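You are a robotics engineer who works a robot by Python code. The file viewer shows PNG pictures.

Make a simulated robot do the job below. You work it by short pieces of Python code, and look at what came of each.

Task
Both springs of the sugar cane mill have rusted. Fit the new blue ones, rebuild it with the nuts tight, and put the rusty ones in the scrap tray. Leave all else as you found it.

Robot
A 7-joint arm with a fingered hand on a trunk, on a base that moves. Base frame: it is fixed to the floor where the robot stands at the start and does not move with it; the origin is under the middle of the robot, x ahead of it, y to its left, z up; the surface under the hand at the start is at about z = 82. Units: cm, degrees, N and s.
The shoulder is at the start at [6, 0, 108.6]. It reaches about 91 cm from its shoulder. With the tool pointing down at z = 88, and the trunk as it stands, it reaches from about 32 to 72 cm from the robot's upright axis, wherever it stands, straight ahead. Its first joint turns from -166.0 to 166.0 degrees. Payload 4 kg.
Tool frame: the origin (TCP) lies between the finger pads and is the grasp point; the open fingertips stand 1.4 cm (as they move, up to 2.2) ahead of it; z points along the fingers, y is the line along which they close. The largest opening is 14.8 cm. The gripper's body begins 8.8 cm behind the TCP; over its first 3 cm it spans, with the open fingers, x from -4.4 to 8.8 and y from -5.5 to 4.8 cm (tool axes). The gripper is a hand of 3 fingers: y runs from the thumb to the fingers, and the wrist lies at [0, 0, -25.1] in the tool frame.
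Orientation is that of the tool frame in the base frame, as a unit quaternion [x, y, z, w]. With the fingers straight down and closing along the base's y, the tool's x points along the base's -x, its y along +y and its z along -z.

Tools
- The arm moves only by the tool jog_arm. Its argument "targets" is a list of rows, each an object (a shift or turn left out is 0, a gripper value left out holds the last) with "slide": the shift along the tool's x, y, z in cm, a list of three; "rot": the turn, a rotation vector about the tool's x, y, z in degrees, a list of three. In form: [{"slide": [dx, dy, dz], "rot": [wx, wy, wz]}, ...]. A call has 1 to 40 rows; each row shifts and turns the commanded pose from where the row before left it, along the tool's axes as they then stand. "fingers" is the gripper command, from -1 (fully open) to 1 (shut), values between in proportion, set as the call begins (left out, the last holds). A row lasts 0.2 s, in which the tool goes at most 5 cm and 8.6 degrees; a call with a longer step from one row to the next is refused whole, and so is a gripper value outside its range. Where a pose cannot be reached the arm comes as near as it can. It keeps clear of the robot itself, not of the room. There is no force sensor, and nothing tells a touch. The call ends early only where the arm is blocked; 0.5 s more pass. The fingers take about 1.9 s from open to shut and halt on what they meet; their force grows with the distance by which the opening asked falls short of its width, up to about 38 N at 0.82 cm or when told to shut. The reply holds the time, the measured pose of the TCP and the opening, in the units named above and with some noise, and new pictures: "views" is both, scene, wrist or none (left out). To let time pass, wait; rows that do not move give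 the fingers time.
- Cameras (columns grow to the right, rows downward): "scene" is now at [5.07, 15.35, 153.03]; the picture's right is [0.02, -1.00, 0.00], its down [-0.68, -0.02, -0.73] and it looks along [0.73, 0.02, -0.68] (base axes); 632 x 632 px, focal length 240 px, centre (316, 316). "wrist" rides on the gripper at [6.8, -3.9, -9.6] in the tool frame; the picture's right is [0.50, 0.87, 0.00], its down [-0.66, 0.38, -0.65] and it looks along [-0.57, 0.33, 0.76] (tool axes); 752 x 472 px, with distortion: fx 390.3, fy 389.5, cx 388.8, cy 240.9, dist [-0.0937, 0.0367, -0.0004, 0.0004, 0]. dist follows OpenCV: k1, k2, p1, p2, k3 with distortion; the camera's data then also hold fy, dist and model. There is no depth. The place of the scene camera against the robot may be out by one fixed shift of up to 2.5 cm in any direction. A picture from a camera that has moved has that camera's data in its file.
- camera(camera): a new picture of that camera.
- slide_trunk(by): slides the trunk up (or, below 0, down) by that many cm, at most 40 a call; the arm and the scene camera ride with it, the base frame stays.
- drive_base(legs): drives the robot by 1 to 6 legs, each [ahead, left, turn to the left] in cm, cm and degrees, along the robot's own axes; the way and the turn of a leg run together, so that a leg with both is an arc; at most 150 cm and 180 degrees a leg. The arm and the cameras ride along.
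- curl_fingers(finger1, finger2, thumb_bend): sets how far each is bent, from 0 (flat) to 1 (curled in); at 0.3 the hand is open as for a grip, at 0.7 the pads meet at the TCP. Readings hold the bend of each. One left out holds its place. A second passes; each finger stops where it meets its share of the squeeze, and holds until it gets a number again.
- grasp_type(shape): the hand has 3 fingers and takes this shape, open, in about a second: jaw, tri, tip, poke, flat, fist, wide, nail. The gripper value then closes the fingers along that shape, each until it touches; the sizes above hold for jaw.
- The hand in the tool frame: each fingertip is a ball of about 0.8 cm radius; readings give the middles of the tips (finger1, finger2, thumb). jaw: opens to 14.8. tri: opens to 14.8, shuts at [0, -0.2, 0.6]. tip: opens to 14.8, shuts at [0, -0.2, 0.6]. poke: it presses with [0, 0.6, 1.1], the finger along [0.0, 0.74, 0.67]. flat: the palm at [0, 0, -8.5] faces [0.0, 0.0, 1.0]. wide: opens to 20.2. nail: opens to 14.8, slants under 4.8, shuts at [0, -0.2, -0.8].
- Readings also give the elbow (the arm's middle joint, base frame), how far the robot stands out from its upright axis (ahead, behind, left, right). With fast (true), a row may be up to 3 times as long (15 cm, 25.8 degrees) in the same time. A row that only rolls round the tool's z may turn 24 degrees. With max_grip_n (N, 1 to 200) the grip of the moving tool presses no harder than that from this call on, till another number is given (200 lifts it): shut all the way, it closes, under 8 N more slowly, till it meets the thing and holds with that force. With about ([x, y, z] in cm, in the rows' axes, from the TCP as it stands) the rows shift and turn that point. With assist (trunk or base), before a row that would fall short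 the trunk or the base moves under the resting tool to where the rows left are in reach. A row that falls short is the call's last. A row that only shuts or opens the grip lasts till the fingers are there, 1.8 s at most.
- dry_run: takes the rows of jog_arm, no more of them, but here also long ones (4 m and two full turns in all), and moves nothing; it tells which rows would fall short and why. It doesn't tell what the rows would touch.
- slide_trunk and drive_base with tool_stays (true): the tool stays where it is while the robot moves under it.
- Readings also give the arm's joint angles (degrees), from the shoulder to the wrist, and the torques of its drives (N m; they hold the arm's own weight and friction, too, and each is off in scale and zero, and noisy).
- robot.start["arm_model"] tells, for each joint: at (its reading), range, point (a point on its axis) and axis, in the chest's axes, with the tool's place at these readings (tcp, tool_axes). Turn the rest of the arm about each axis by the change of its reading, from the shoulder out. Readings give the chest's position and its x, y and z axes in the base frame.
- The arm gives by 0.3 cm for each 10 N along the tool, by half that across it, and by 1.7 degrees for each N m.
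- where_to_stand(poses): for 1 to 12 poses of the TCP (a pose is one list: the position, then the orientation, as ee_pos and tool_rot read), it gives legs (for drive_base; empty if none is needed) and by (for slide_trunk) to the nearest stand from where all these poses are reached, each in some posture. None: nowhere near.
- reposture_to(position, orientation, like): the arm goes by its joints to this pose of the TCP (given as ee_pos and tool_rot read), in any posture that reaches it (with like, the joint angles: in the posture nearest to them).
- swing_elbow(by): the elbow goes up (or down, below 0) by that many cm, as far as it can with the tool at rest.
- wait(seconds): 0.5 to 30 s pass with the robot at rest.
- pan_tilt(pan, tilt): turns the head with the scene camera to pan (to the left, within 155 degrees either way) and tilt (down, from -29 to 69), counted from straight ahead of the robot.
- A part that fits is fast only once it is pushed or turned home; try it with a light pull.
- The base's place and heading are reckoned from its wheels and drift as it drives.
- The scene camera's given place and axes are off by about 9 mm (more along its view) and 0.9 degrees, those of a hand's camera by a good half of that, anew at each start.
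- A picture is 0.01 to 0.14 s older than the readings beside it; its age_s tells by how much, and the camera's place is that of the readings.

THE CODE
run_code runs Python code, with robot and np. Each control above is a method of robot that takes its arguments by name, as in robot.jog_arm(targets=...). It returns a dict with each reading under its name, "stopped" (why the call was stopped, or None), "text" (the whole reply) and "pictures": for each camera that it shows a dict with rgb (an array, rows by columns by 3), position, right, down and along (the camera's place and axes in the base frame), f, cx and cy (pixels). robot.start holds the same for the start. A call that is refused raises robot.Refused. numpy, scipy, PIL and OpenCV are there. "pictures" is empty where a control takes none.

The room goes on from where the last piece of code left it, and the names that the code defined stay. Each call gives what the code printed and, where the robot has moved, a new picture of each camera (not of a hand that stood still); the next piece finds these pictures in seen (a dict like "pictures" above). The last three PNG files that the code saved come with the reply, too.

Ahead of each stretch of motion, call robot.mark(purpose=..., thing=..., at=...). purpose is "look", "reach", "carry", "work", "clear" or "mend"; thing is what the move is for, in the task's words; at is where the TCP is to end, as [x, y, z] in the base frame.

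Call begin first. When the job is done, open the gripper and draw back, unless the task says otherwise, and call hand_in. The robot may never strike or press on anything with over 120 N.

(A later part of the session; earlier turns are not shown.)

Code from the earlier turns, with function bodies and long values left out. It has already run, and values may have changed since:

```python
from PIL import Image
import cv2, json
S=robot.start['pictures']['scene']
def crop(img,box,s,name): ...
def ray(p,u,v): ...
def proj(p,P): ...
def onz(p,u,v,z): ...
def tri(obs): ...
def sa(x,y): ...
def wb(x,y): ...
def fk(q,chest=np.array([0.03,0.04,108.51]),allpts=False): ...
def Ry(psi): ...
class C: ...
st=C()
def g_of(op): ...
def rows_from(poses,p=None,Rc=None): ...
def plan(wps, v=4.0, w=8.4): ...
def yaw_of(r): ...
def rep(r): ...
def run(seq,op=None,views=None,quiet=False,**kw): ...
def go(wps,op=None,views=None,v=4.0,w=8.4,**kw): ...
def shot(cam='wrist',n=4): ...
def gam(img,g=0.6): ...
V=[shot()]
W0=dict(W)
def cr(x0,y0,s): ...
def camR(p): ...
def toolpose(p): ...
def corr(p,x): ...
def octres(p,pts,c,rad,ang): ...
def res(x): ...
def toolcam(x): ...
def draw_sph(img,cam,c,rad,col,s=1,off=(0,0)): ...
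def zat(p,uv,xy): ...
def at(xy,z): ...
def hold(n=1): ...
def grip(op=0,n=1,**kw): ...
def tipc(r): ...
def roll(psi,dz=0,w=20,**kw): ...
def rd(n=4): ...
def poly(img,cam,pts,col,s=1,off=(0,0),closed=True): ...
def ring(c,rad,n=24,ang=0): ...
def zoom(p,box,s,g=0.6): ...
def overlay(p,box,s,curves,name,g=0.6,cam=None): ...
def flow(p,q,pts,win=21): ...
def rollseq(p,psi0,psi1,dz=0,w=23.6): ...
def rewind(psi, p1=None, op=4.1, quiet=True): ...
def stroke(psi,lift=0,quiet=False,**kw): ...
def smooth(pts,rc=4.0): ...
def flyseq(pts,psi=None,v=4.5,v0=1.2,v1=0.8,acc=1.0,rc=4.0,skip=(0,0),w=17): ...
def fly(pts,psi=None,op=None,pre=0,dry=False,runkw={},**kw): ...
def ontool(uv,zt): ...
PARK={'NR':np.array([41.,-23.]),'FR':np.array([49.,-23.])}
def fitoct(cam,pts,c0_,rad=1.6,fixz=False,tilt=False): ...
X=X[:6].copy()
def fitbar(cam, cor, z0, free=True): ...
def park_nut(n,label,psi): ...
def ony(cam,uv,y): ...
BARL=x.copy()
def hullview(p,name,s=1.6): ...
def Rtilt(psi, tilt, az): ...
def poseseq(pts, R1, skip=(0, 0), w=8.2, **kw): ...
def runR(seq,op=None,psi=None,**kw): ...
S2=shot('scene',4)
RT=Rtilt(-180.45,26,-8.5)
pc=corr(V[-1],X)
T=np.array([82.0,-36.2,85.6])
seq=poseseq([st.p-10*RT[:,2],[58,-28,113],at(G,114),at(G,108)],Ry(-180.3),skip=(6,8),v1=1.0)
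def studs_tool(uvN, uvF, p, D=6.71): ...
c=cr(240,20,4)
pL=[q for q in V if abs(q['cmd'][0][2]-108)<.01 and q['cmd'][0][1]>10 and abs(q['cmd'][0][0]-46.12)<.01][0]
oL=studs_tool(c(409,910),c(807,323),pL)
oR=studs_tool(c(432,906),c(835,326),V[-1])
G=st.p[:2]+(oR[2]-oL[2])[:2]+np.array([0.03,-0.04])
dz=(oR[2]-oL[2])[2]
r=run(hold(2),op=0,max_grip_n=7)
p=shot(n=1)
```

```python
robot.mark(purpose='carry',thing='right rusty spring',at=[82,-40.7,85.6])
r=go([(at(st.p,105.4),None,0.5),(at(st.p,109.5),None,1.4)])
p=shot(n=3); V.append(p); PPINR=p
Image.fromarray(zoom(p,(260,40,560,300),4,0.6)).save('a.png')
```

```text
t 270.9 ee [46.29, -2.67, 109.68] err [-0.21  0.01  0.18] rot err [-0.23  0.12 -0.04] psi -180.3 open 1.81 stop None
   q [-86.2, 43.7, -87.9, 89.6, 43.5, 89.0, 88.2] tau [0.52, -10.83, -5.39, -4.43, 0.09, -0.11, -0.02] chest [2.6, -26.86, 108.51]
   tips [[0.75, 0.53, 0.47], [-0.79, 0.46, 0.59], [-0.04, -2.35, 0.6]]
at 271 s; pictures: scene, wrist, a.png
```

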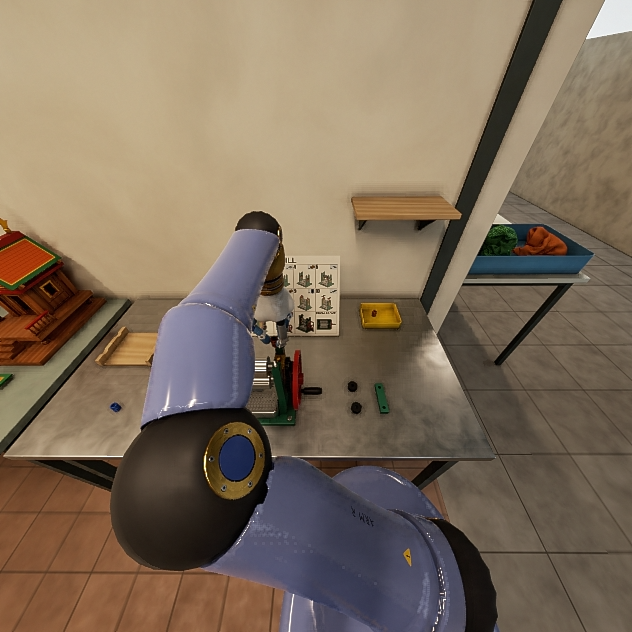

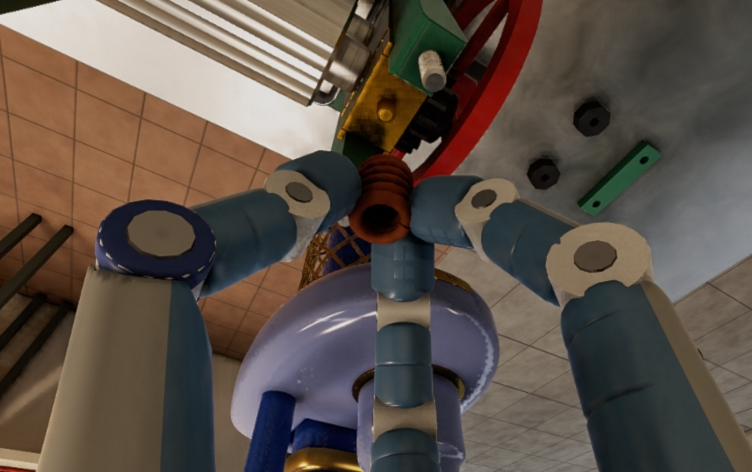

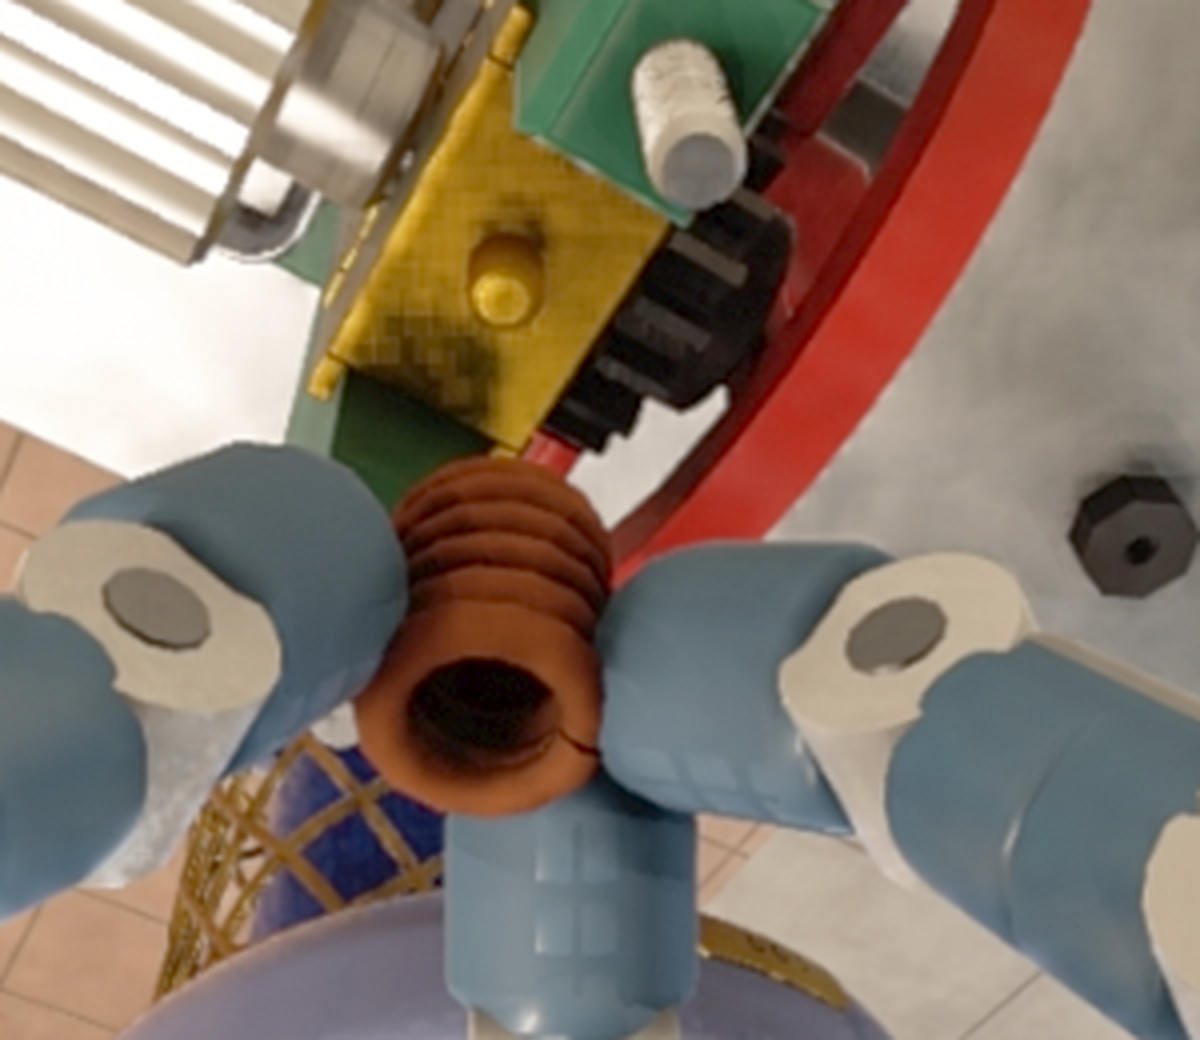

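```python
RT=Rtilt(-180.45,26,-10)
T=np.array([81.8,-40.5,85.5])
seq=poseseq([at(st.p,114),[58,-30,112],[74,-39,99],T-7*RT[:,2]+[1.2,0,0],T],RT,skip=(6,8),v1=0.5)
print(robot.dry_run(targets=rows_from(seq))['text'])
r=runR(seq)
V.append(shot(n=1))
robot.mark(purpose='clear',thing='right rusty spring',at=[77,-40,95])
r=runR([(st.p.copy(),RT)],op=4.0,max_grip_n=12)
V.append(shot(n=1))
Image.fromarray(np.hstack([zoom(q,(150,20,580,360),1.8,0.8) for q in V[-2:]])).save('a.png')
```

```text
every row is in reach
fingertips at the last pose, as now bent (base frame): [[82.3, -41.1, 85.4], [81.0, -41.0, 84.7], [81.8, -38.2, 84.8]]
t 275.2 ee [81.56, -40.57, 85.6] err [-0.24 -0.07  0.1 ] rot err [-0.24  0.21  0.15] psi -180.3 open 1.87 stop None
   q [-8.5, 76.2, -54.4, 48.3, 66.2, 50.8, 54.2] tau [-0.04, -20.58, -4.55, -3.84, 0.25, -0.55, -0.01] chest [2.69, -26.85, 108.68]
   tips [[0.74, 0.43, 0.48], [-0.7, 0.31, 0.42], [-0.04, -2.35, 0.6]]
t 276.7 ee [81.56, -40.55, 85.63] err [-0.24 -0.05  0.13] rot err [-0.38  0.22  0.24] psi -180.3 open 4.07 stop None
   q [-8.5, 76.2, -54.4, 48.4, 66.3, 50.8, 54.1] tau [0.14, -19.99, -4.65, -4.07, 0.17, -0.44, 0.03] chest [2.69, -26.84, 108.68]
   tips [[2.3, 1.29, 0.54], [-2.38, 1.34, 0.54], [0.0, -3.0, 0.61]]
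at 277 s; pictures: scene, wrist, a.png
```

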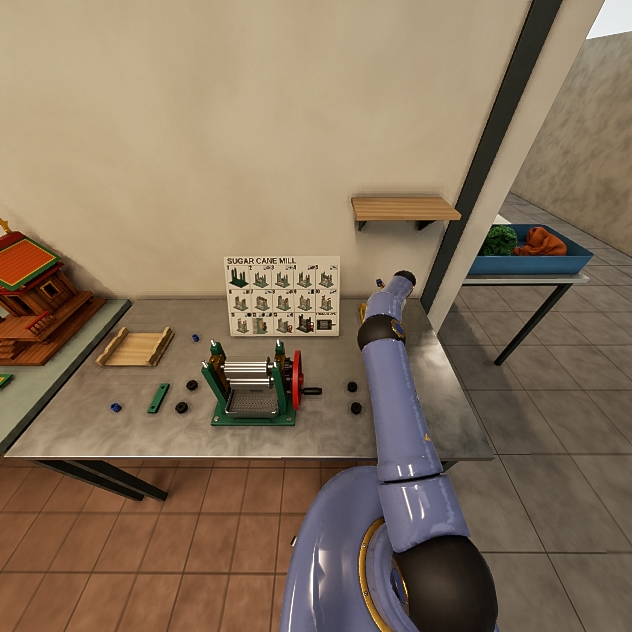

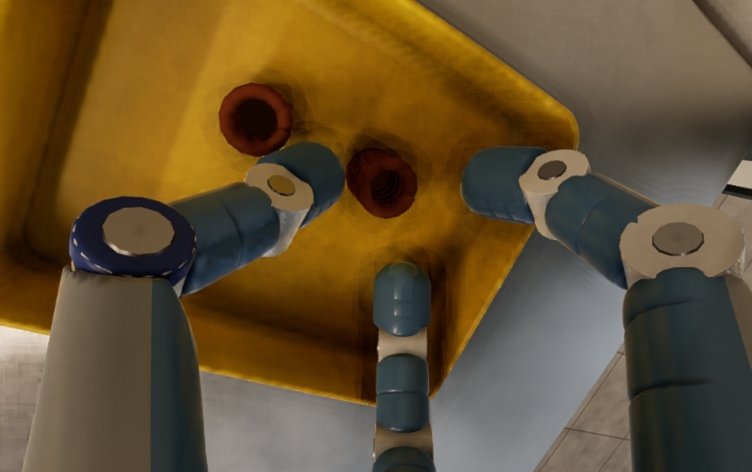

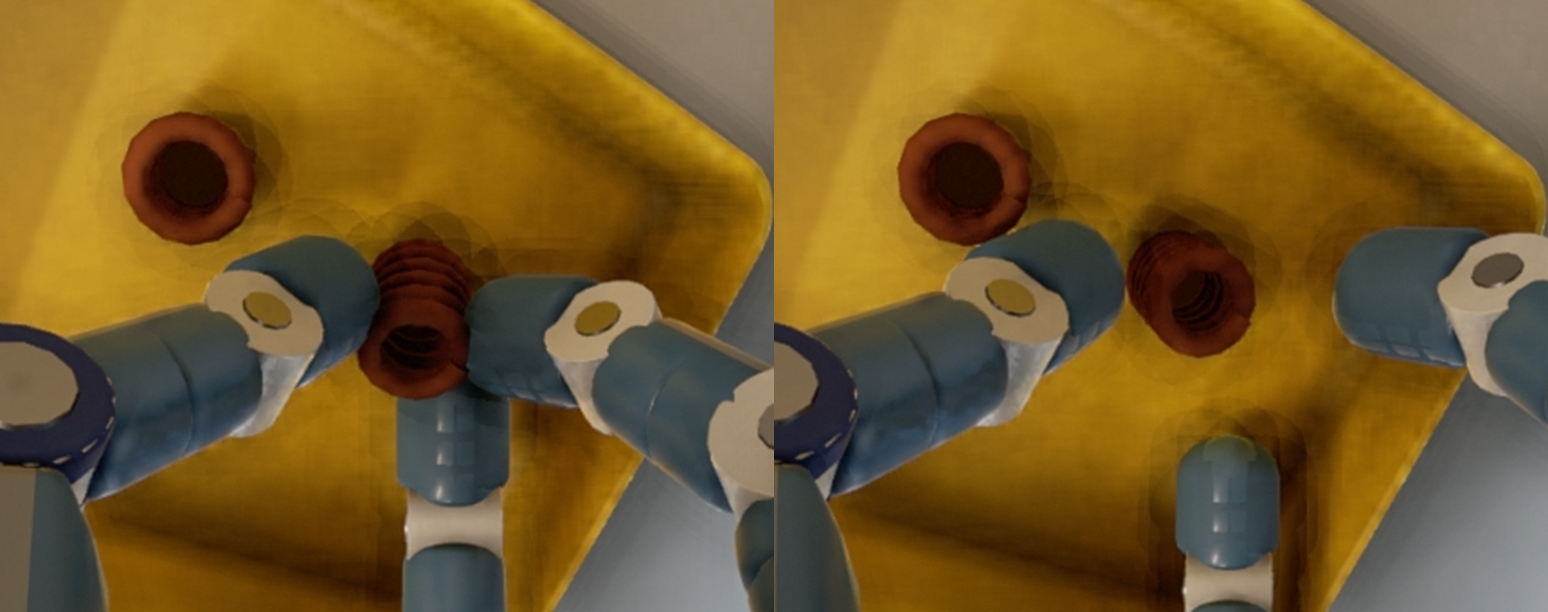

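```python
seq=poseseq([st.p-10*RT[:,2],[62,-30,108],[57,-18,113]],Ry(-180.3),skip=(6,0),v1=1.5)
r=runR(seq,psi=-180.3); print(r['elbow'])
robot.mark(purpose='reach',thing='far blue spring',at=[70.6,35,85])
b0=np.array(r['robot x, y, heading']); e0=np.array(r['ee_pos'])
r=robot.drive_base(legs=[[0.0,47,0]]); st.last=r
print(r['text']); b1=np.array(r['robot x, y, heading']); print(b1-b0, np.array(r['ee_pos'])-e0)
```

```text
t 279.8 ee [56.96, -17.98, 113.19] err [-0.04  0.02  0.19] rot err [-0.23  0.34 -0.04] psi -180.3 open 3.99 stop None
   q [-52.1, 41.8, -76.6, 72.8, 40.2, 94.3, 73.5] tau [0.22, -13.19, -4.56, -4.33, 0.07, -0.03, -0.03] chest [2.71, -26.86, 108.5]
   tips [[2.41, 1.46, 0.5], [-2.38, 1.34, 0.54], [-0.06, -2.83, 0.6]]
[25.31, -11.0, 133.05]
time_s: 283.3
ee_pos: [57.14, 28.59, 113.13]
tool_rot: [1.0, -0.001, -0.003, 0.002]
opening: 3.99
shape: jaw
bend: [0.6, 0.59, 0.59]
fingertips: [[2.41, 1.46, 0.5], [-2.38, 1.34, 0.54], [-0.06, -2.83, 0.6]]
joint angles: [-52.1, 41.8, -76.5, 72.9, 40.3, 94.3, 73.5]
joint torques: [0.15, -13.15, -4.58, -4.6, 0.06, -0.04, -0.02]
elbow: [26.24, 35.6, 133.34]
trunk travel left (down, up): [-52.1, 6.9]
robot x, y, heading: [2.8, 19.7, -0.3]
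stands out: [63.8, 30.4, 33.0, 29.3]
chest position: [3.0, 19.71, 108.59]
chest axes: [[1.0, -0.001, -0.0001], [0.001, 1.0, 0.0002], [0.0001, -0.0002, 1.0]]
head pan, tilt: [1.3, 42.8]
[ 0.03 46.6  -0.1 ] [ 0.18 46.57 -0.06]
at 283 s; pictures: scene, wrist
```

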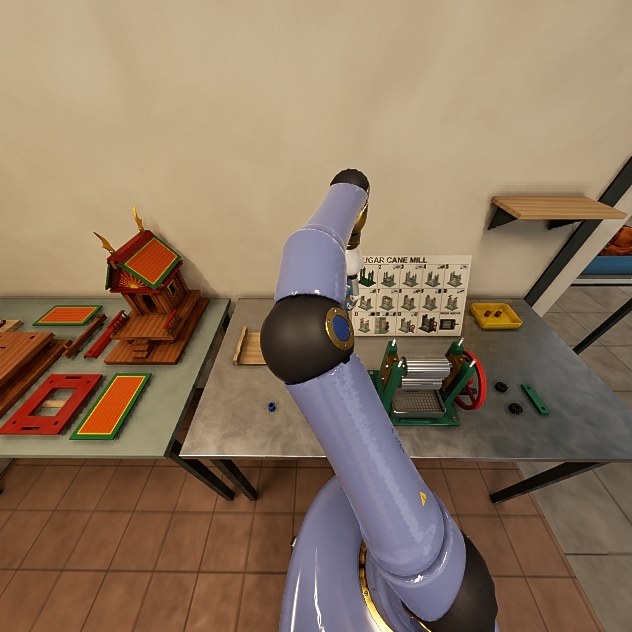

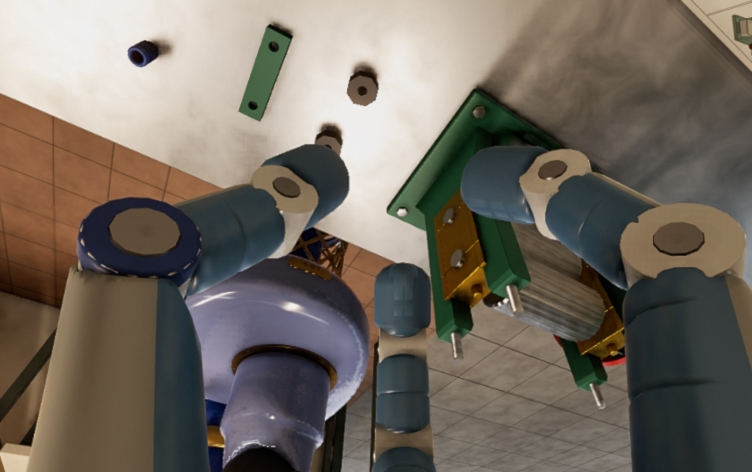

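```python
st.p=st.p+np.array([0.15,46.58,0]); st.psi=-180.2; st.R=Ry(st.psi)
p=shot(); pc=corr(p,X); V.append(p); print(toolpose(p)[0]-st.p)
print('FL nut',onz(pc,363,90,84.2),PARK['FL'],'bar',(onz(pc,273.5,46.5,83.35)+onz(pc,253,106,83.35))/2,BARL[:2])
print('studs',onz(pc,518,311,106.03),onz(pc,458,357,106.03),onz(pc,601.5,406.5,106.03))
print('near spring',onz(pc,136,56.5,84.9))
pF=[q for q in V if abs(q['cmd'][0][2]-109.3)<.01]
print('far spring old',tri([(corr(pF[0],X),49.2,200),(corr(pF[2],X),77,76.5)]),onz(corr(pF[2],X),77,76.5,84.9),'near',onz(corr(pF[2],X),280.5,291.5,84.9))
G=np.array([70.3,34.9])
seq=flyseq([at([66,33.5],104),at(G,96),at(G,89.5)],-180.2,v1=1.0)
print(robot.dry_run(targets=rows_from([(q,Ry(ps)) for q,ps in seq]+[(at(G,87),Ry(-180.2)),(at(G,84.8),Ry(-180.2))]))['text'])
```

```text
[ 0.02 -0.07  0.14]
FL nut [50.4  28.23 84.2 ] [49.52 28.48] bar [46.37 37.4  83.35] [45.4  37.61]
studs [ 50.06  15.09 106.03] [ 43.57  15.25 106.03] [ 43.15  -1.94 106.03]
near spring [43.21 48.46 84.9 ]
far spring old (array([70.01, 34.28, 84.66]), [0.05812215516704148, 0.058122155167050216]) [69.84 34.08 84.9 ] near [42.5  47.77 84.9 ]
every row is in reach
fingertips at the last pose, as now bent (base frame): [[72.5, 33.6, 84.3], [67.7, 33.6, 84.2], [70.1, 37.8, 84.2]]
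at 283 s; pictures: scene, wrist
```

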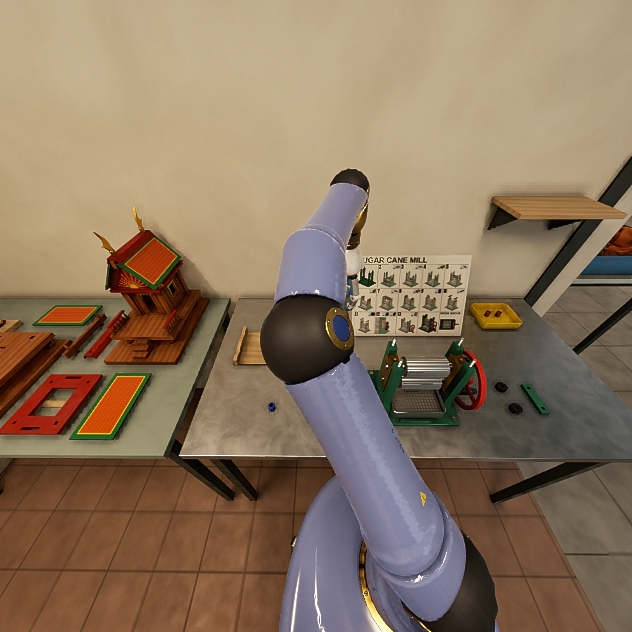

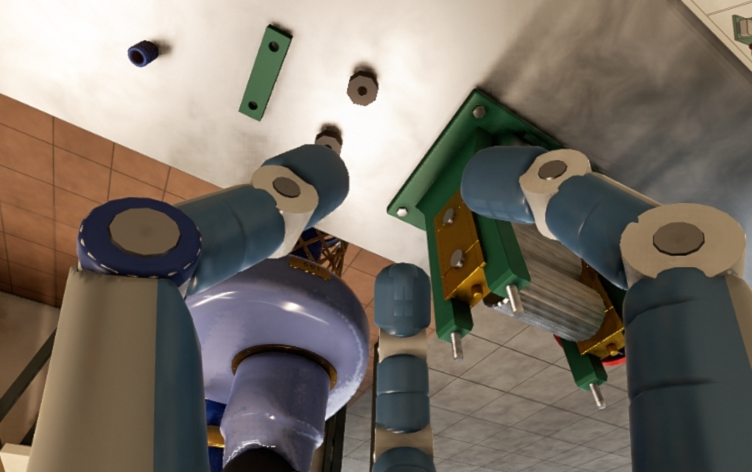

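```python
G=np.array([70.8,33.2])
r=fly([at([67,32.5],104),at(G,96),at(G,88.5)],-180.2,v1=1.0,runkw=dict(max_grip_n=7))
p=shot(); V.append(p)
Image.fromarray(zoom(p,(300,60,480,240),6,0.6)).save('a.png')
```

```text
t 286.4 ee [70.7, 33.4, 88.54] err [-0.1   0.2   0.04] rot err [-0.23  0.34  0.2 ] psi -180.2 open 3.99 stop None
   q [-31.6, 73.0, -58.8, 45.6, 55.7, 81.7, 83.5] tau [0.02, -19.25, -4.54, -3.83, 0.0, 0.01, 0.03] chest [2.85, 19.64, 108.47]
   tips [[2.41, 1.46, 0.5], [-2.38, 1.34, 0.54], [-0.06, -2.83, 0.6]]
at 286 s; pictures: scene, wrist, a.png
```

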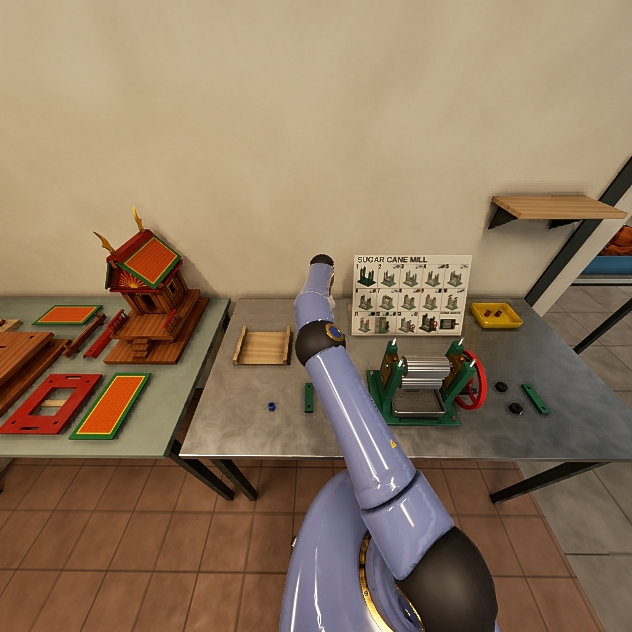

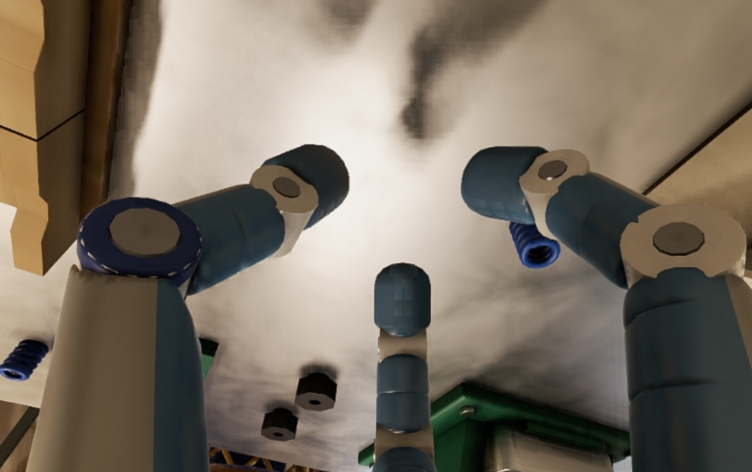

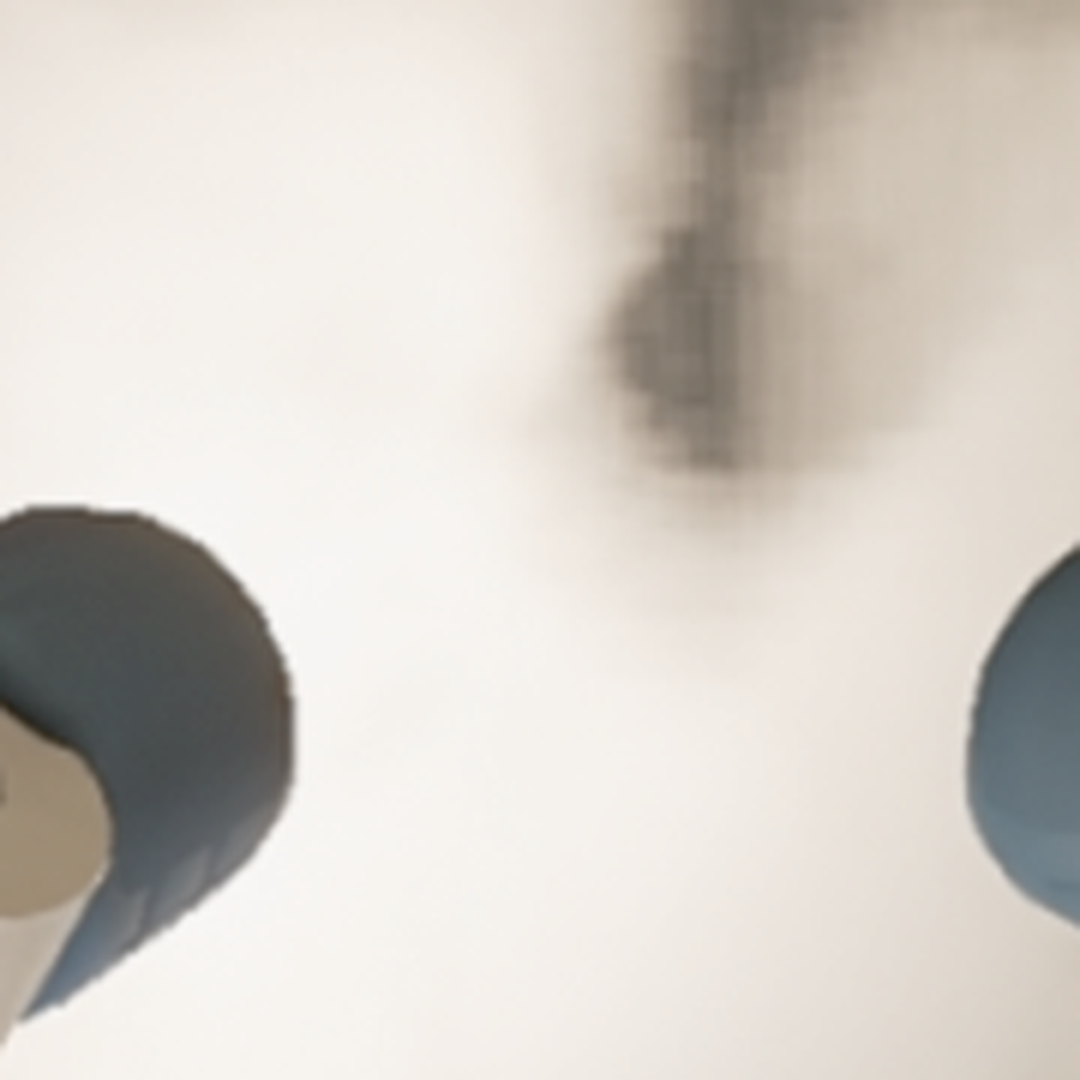

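```python
p=V[-1]; pc=corr(p,X); print(toolpose(p)[0], pc['position'])
for z in (84,84.9,86): print(z,onz(pc,539,255,z),onz(pc,14,372,z))
print('nuts',onz(pc,315,402,84.2),onz(pc,279,433,84.2))
Image.fromarray(zoom(p,(480,190,600,290),9,0.7)).save('a.png')
for q in pF: print(q['cmd'][0])
Image.fromarray(np.hstack([zoom(pF[0],(0,130,160,260),4,0.7),zoom(pF[2],(20,20,180,150),4,0.7)])).save('b.png')
crop(S2['rgb'],(90,300,250,430),6,'c.png')
```

```text
[70.76 33.19 88.57] [77.19 37.45 97.79]
84 [69.56 24.61 84.  ] [41.82 48.92 84.  ]
84.9 [70.06 25.45 84.9 ] [44.12 48.17 84.9 ]
86 [70.67 26.47 86.  ] [46.95 47.25 86.  ]
nuts [50.1  28.34 84.2 ] [42.99 28.78 84.2 ]
[ 49.58  -1.93 109.3 ]
[ 42.94  15.44 109.3 ]
[ 49.5   15.07 109.3 ]
at 286 s; pictures: a.png, b.png, c.png
```

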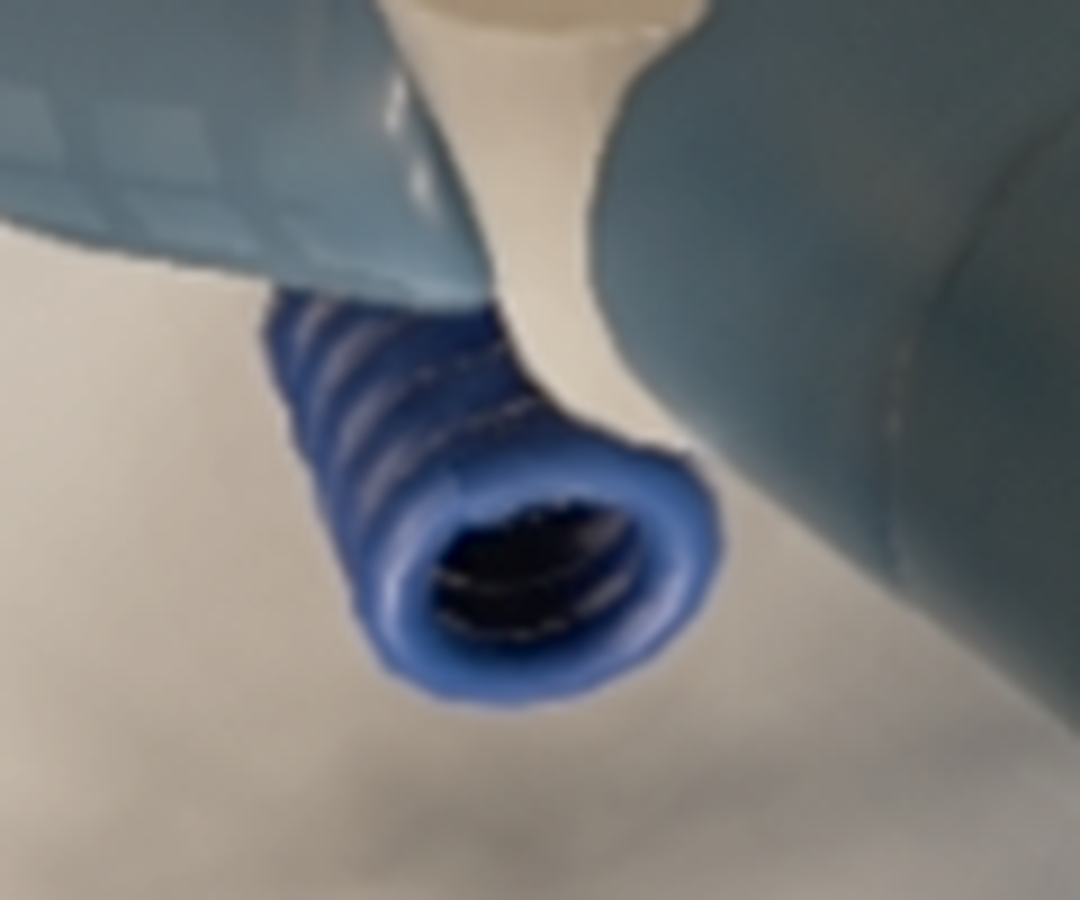

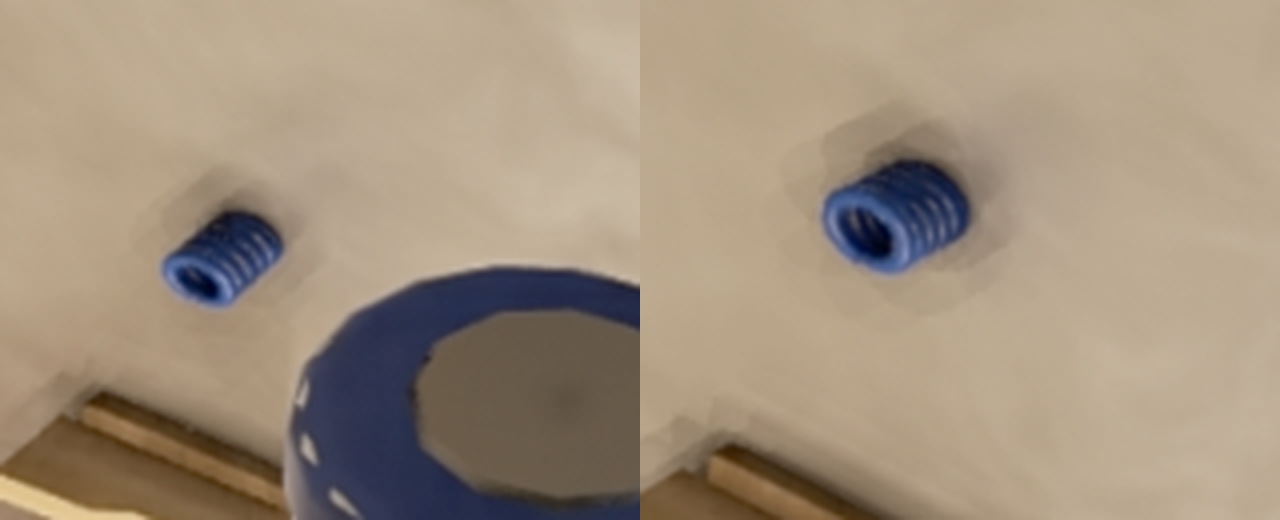

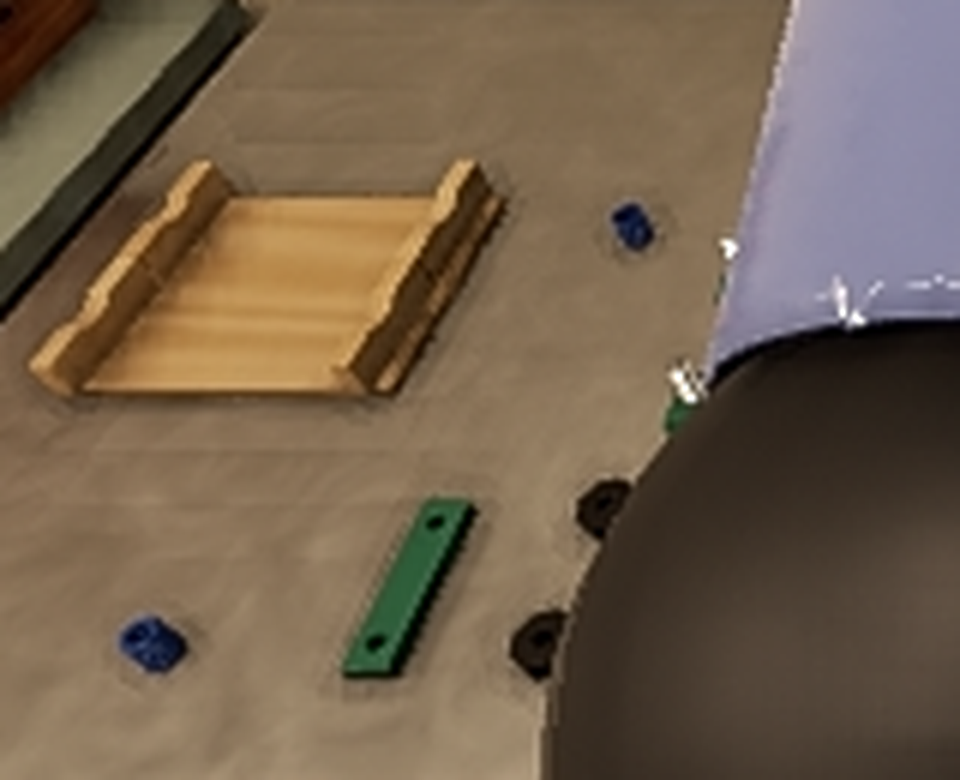

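```python
def blues(p,minA=6):
    hsv=cv2.cvtColor(p['rgb'],cv2.COLOR_RGB2HSV)
    m=((hsv[...,0]>104)&(hsv[...,0]<122)&(hsv[...,1]>130)&(hsv[...,2]>25)).astype(np.uint8)
    m=cv2.morphologyEx(m,cv2.MORPH_CLOSE,np.ones((3,3),np.uint8))
    n,l,s_,cen=cv2.connectedComponentsWithStats(m)
    pc=corr(p,X) if p.get('dist') is not None else p; out=[]
    for i in range(1,n):
        if minA<s_[i,4]<2500:
            P=onz(pc,*cen[i],83.6)
            if 30<P[0]<95 and 15<P[1]<65:
                d=np.linalg.norm(P-pc['position']); ex=(pc['f']/d)**2*6
                if 0.3<s_[i,4]/ex<2.5: out.append(np.round(P[:2],1).tolist())
    return out
print(0,blues(S),blues(W0))
for q in V:
    b=blues(q)
    if b: print(q['read']['time_s'],b)
print('S2',blues(S2))
S3=shot('scene',4); print('S3',blues(S3))
crop(S3['rgb'],(220,240,400,430),5,'a.png')
Image.fromarray(zoom(p,(0,0,752,472),2,0.8)).save('b.png')
```

```text
0 [[70.3, 36.4], [41.5, 49.7]] [[42.0, 48.2], [69.4, 34.1]]
15.4 [[72.8, 61.4], [30.8, 61.1]]
16.8 [[50.8, 19.5], [34.5, 38.1], [30.4, 60.9]]
34.8 [[34.4, 38.3], [30.7, 61.0]]
43.7 [[51.4, 18.6], [34.7, 38.7], [71.6, 57.3], [30.8, 61.2]]
52.9 [[51.1, 18.8], [33.9, 38.8], [30.2, 61.6]]
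53.4 [[51.1, 19.0], [34.4, 39.5], [30.7, 62.7]]
63.7 [[70.1, 34.3], [49.5, 22.2], [46.6, 61.2]]
77.4 [[69.6, 33.8], [53.8, 61.6]]
101.4 [[71.7, 32.3]]
101.9 [[64.6, 15.4]]
110.7 [[46.1, 29.4], [69.6, 34.2], [90.9, 24.1]]
113.5 [[69.5, 34.2], [79.7, 18.2], [88.1, 22.5]]
114.6 [[69.5, 34.2], [82.1, 21.7], [92.6, 28.0]]
138.4 [[41.5, 43.0]]
146.6 [[69.9, 34.4], [46.5, 38.0], [42.5, 48.4]]
175.0 [[69.9, 34.5], [46.4, 42.3], [42.4, 48.4]]
175.8 [[69.9, 34.4], [39.7, 29.4], [42.8, 37.7], [46.2, 42.1], [42.4, 48.1], [49.5, 60.4]]
184.0 [[69.9, 34.3], [52.1, 44.8], [42.4, 48.3]]
221.2 [[70.0, 34.3], [47.5, 29.2], [50.5, 37.0], [42.4, 48.2]]
222.1 [[69.8, 34.3], [46.8, 29.6], [54.1, 41.0], [50.6, 38.0], [42.4, 48.0]]
286.4 [[69.7, 25.0], [42.2, 48.8]]
S2 [[69.8, 36.6], [41.1, 49.8]]
S3 [[73.6, 29.0], [42.5, 49.2]]
at 286 s; pictures: a.png, b.png
```

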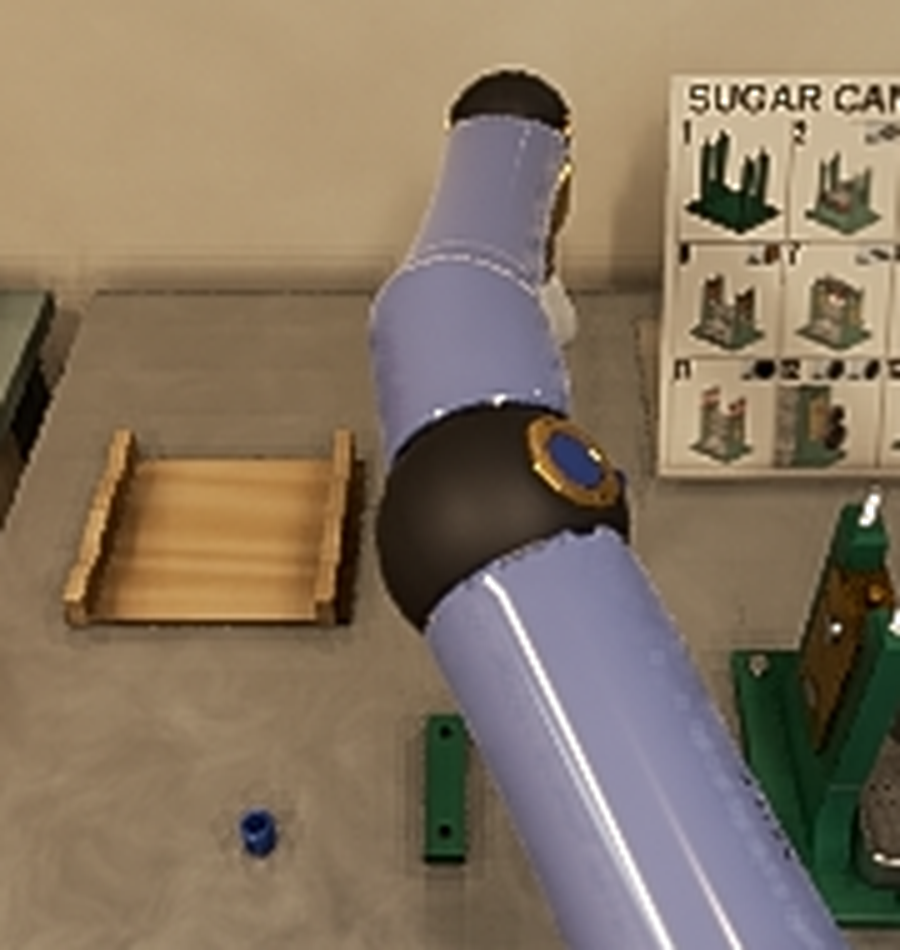

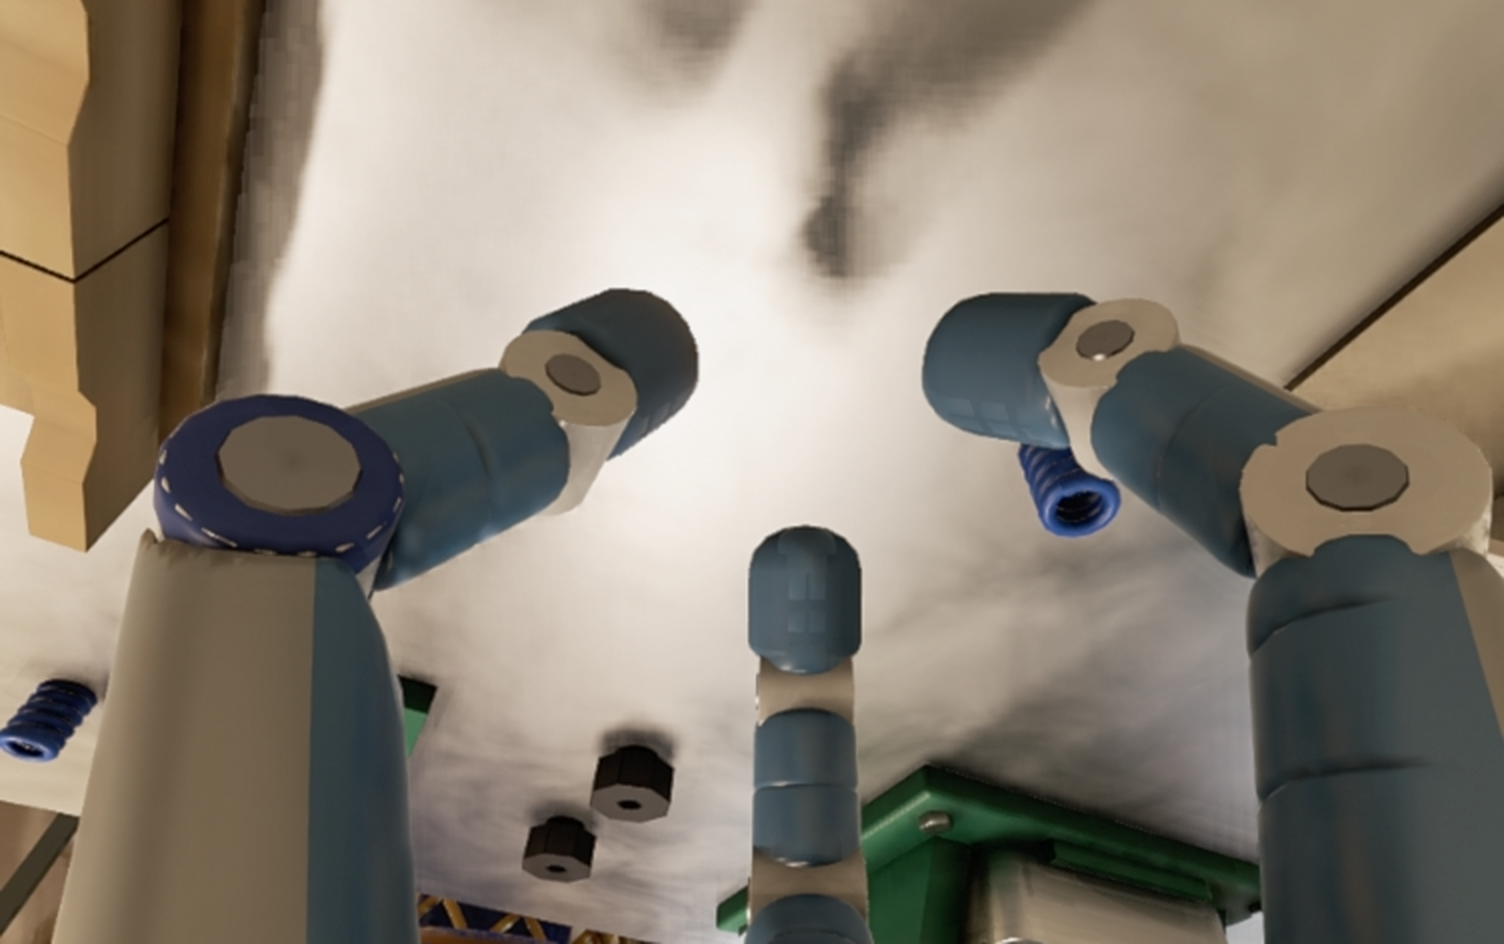

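```python
print('sheet left edge',onz(S3,220+660/5,240+475/5,82.2))
G=np.array([69.95,24.6])
robot.mark(purpose='reach',thing='far blue spring',at=[69.95,24.6,85])
r=fly([at(G,88.0)],v1=1.0,v=3)
p=shot(); V.append(p)
Image.fromarray(zoom(p,(300,80,480,260),6,0.6)).save('a.png')
```

```text
sheet left edge [73.46 22.   82.2 ]
t 287.8 ee [69.79, 24.81, 88.11] err [-0.16  0.21  0.11] rot err [-0.11  0.34  0.09] psi -180.2 open 3.99 stop None
   q [-29.1, 70.5, -60.1, 57.4, 56.7, 77.8, 70.8] tau [-0.4, -18.5, -5.47, -3.91, -0.03, 0.05, 0.04] chest [2.91, 19.64, 108.78]
   tips [[2.41, 1.46, 0.5], [-2.38, 1.34, 0.54], [-0.06, -2.83, 0.6]]
at 288 s; pictures: scene, wrist, a.png
```

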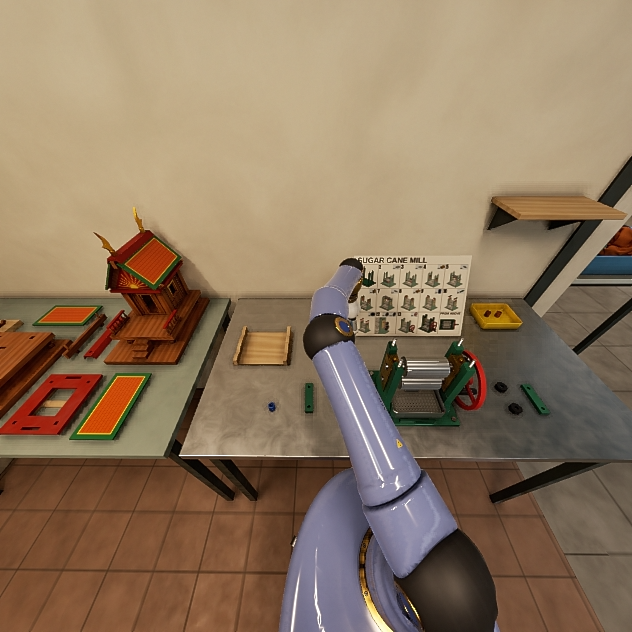

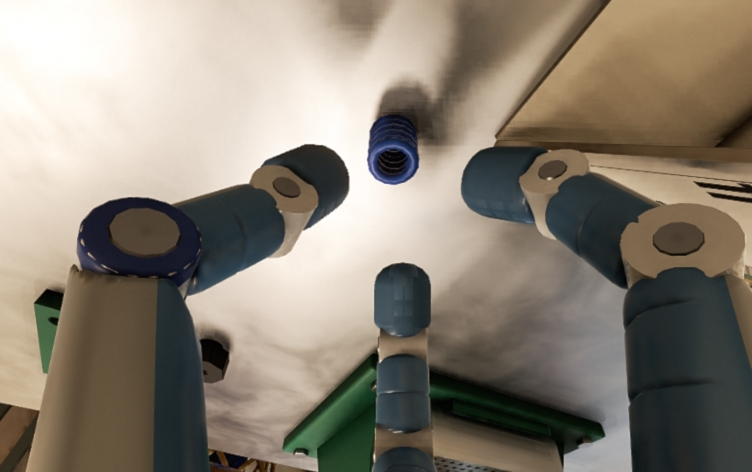

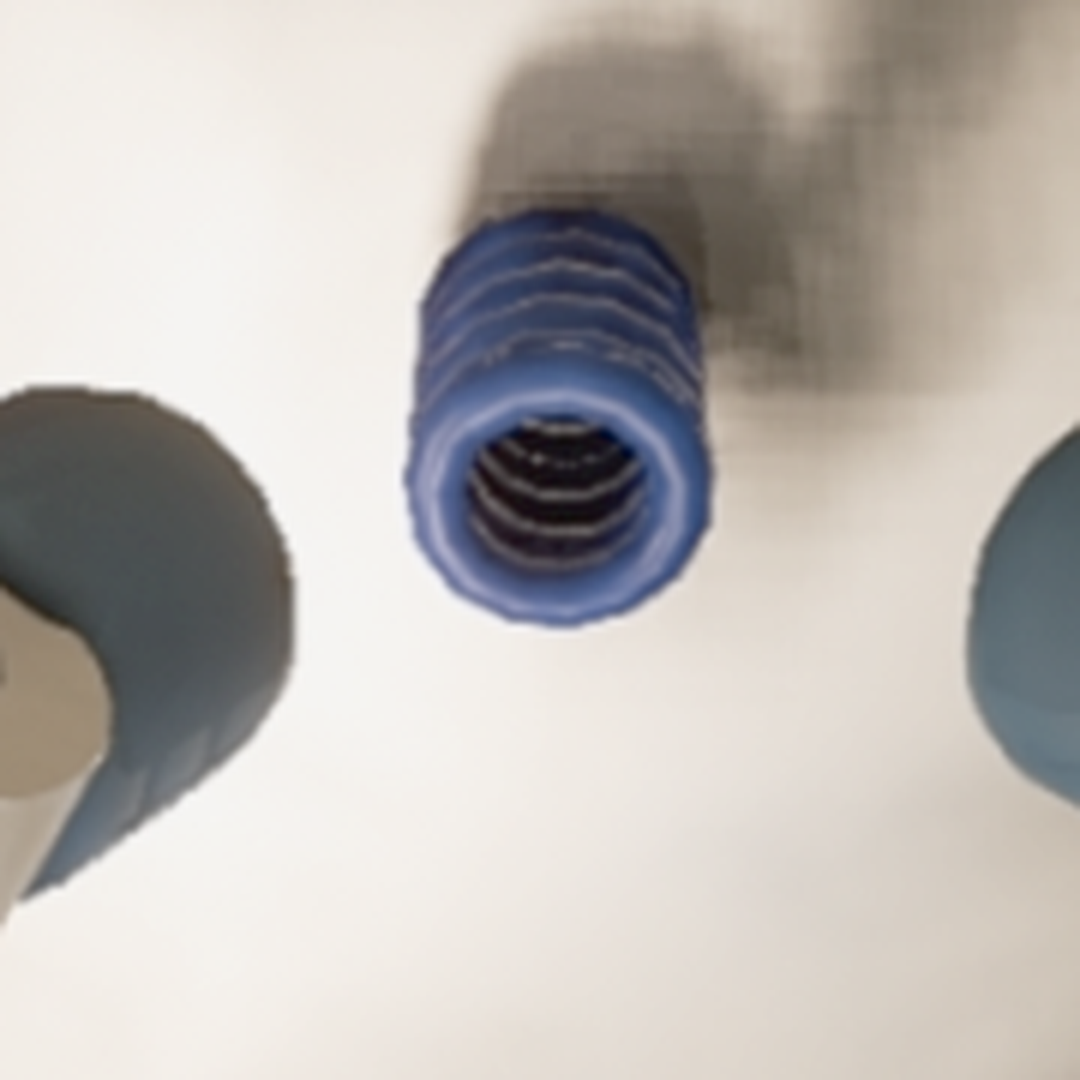

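```python
p=V[-1]; pc=corr(p,X); c=cr(300,80,6); t,Rt=toolpose(p); print('tool',t,'sheet corner',onz(pc,497,138,82.3))
print(tri([(pc,*c(560,490)),(corr(V[-2],X),*cr(480,190,9)(545,567))]))
for z in (84.5,84.7,84.9):
    P=onz(pc,*c(560,490),z); print(z,P,P-t,'OD',np.linalg.norm(onz(pc,*c(405,485),z)-onz(pc,*c(714,485),z)),'foot r',np.linalg.norm(onz(pc,*c(565,208),82.45)[:2]-P[:2]))
r=robot.curl_fingers(finger1=0.64,finger2=0.64,thumb_bend=0.57); st.last=r; print(r['fingertips'],r['bend'],r['opening'])
```

```text
tool [69.87 24.76 88.18] sheet corner [72.08 21.41 82.3 ]
(array([70.09, 25.34, 84.71]), [0.006176216355610163, 0.006176216355594407])
84.5 [69.98 25.28 84.5 ] [ 0.11  0.51 -3.68] OD 1.923435700868755 foot r 0.9739040173560795
84.7 [70.08 25.33 84.7 ] [ 0.21  0.57 -3.48] OD 1.8936180211384965 foot r 0.8602071578412266
84.9 [70.18 25.39 84.9 ] [ 0.31  0.63 -3.28] OD 1.8638003414082454 foot r 0.7465506350466742
[[1.78, 1.04, 0.59], [-1.8, 1.04, 0.59], [-0.01, -3.42, 0.59]] [0.63, 0.63, 0.56] 3.25
at 289 s; pictures: scene, wrist
```

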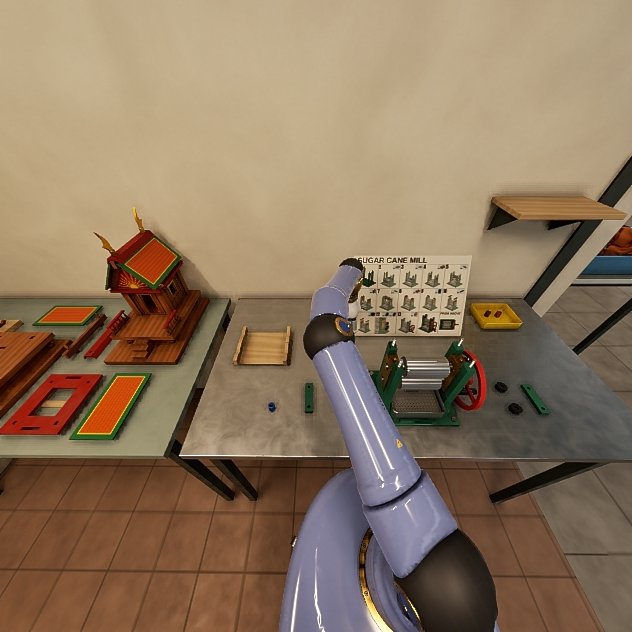

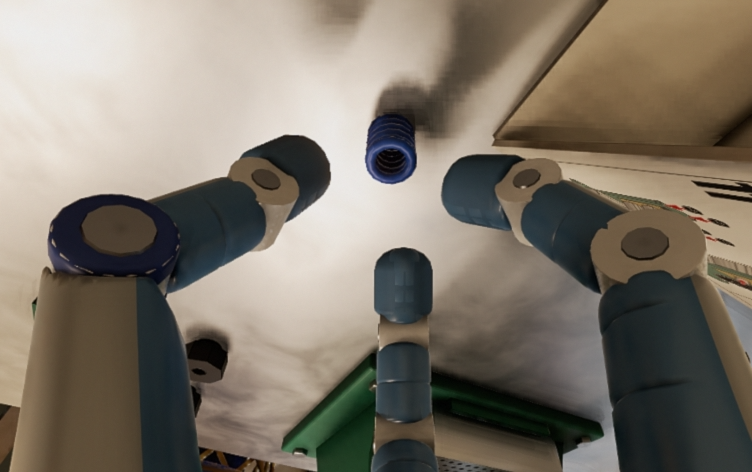

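```python
print('sheet edge',[ony(pc,q,21.4) for q in [(560,146),(650,151),(745,155)]])
G=st.p[:2]+np.array([0.11,-0.18])
r=go([(at(G,86.8),None,0.7),(at(G,84.7),None,0.7)])
p=shot(n=2); V.append(p)
Image.fromarray(zoom(p,(280,110,520,330),5,0.6)).save('a.png')
```

```text
sheet edge [array([73.99, 21.4 , 86.14]), array([75.66, 21.4 , 89.12]), array([76.72, 21.4 , 90.96])]
t 290.2 ee [69.87, 24.54, 84.77] err [-0.19  0.12  0.07] rot err [-0.11  0.34  0.2 ] psi -180.2 open 3.17 stop None
   q [-28.4, 73.0, -58.3, 57.7, 57.4, 74.7, 70.3] tau [0.1, -18.5, -5.21, -3.62, 0.05, -0.07, 0.06] chest [2.91, 19.64, 108.78]
   tips [[1.73, 0.99, 0.61], [-1.6, 1.0, 0.64], [-0.01, -3.42, 0.59]]
at 290 s; pictures: scene, wrist, a.png
```

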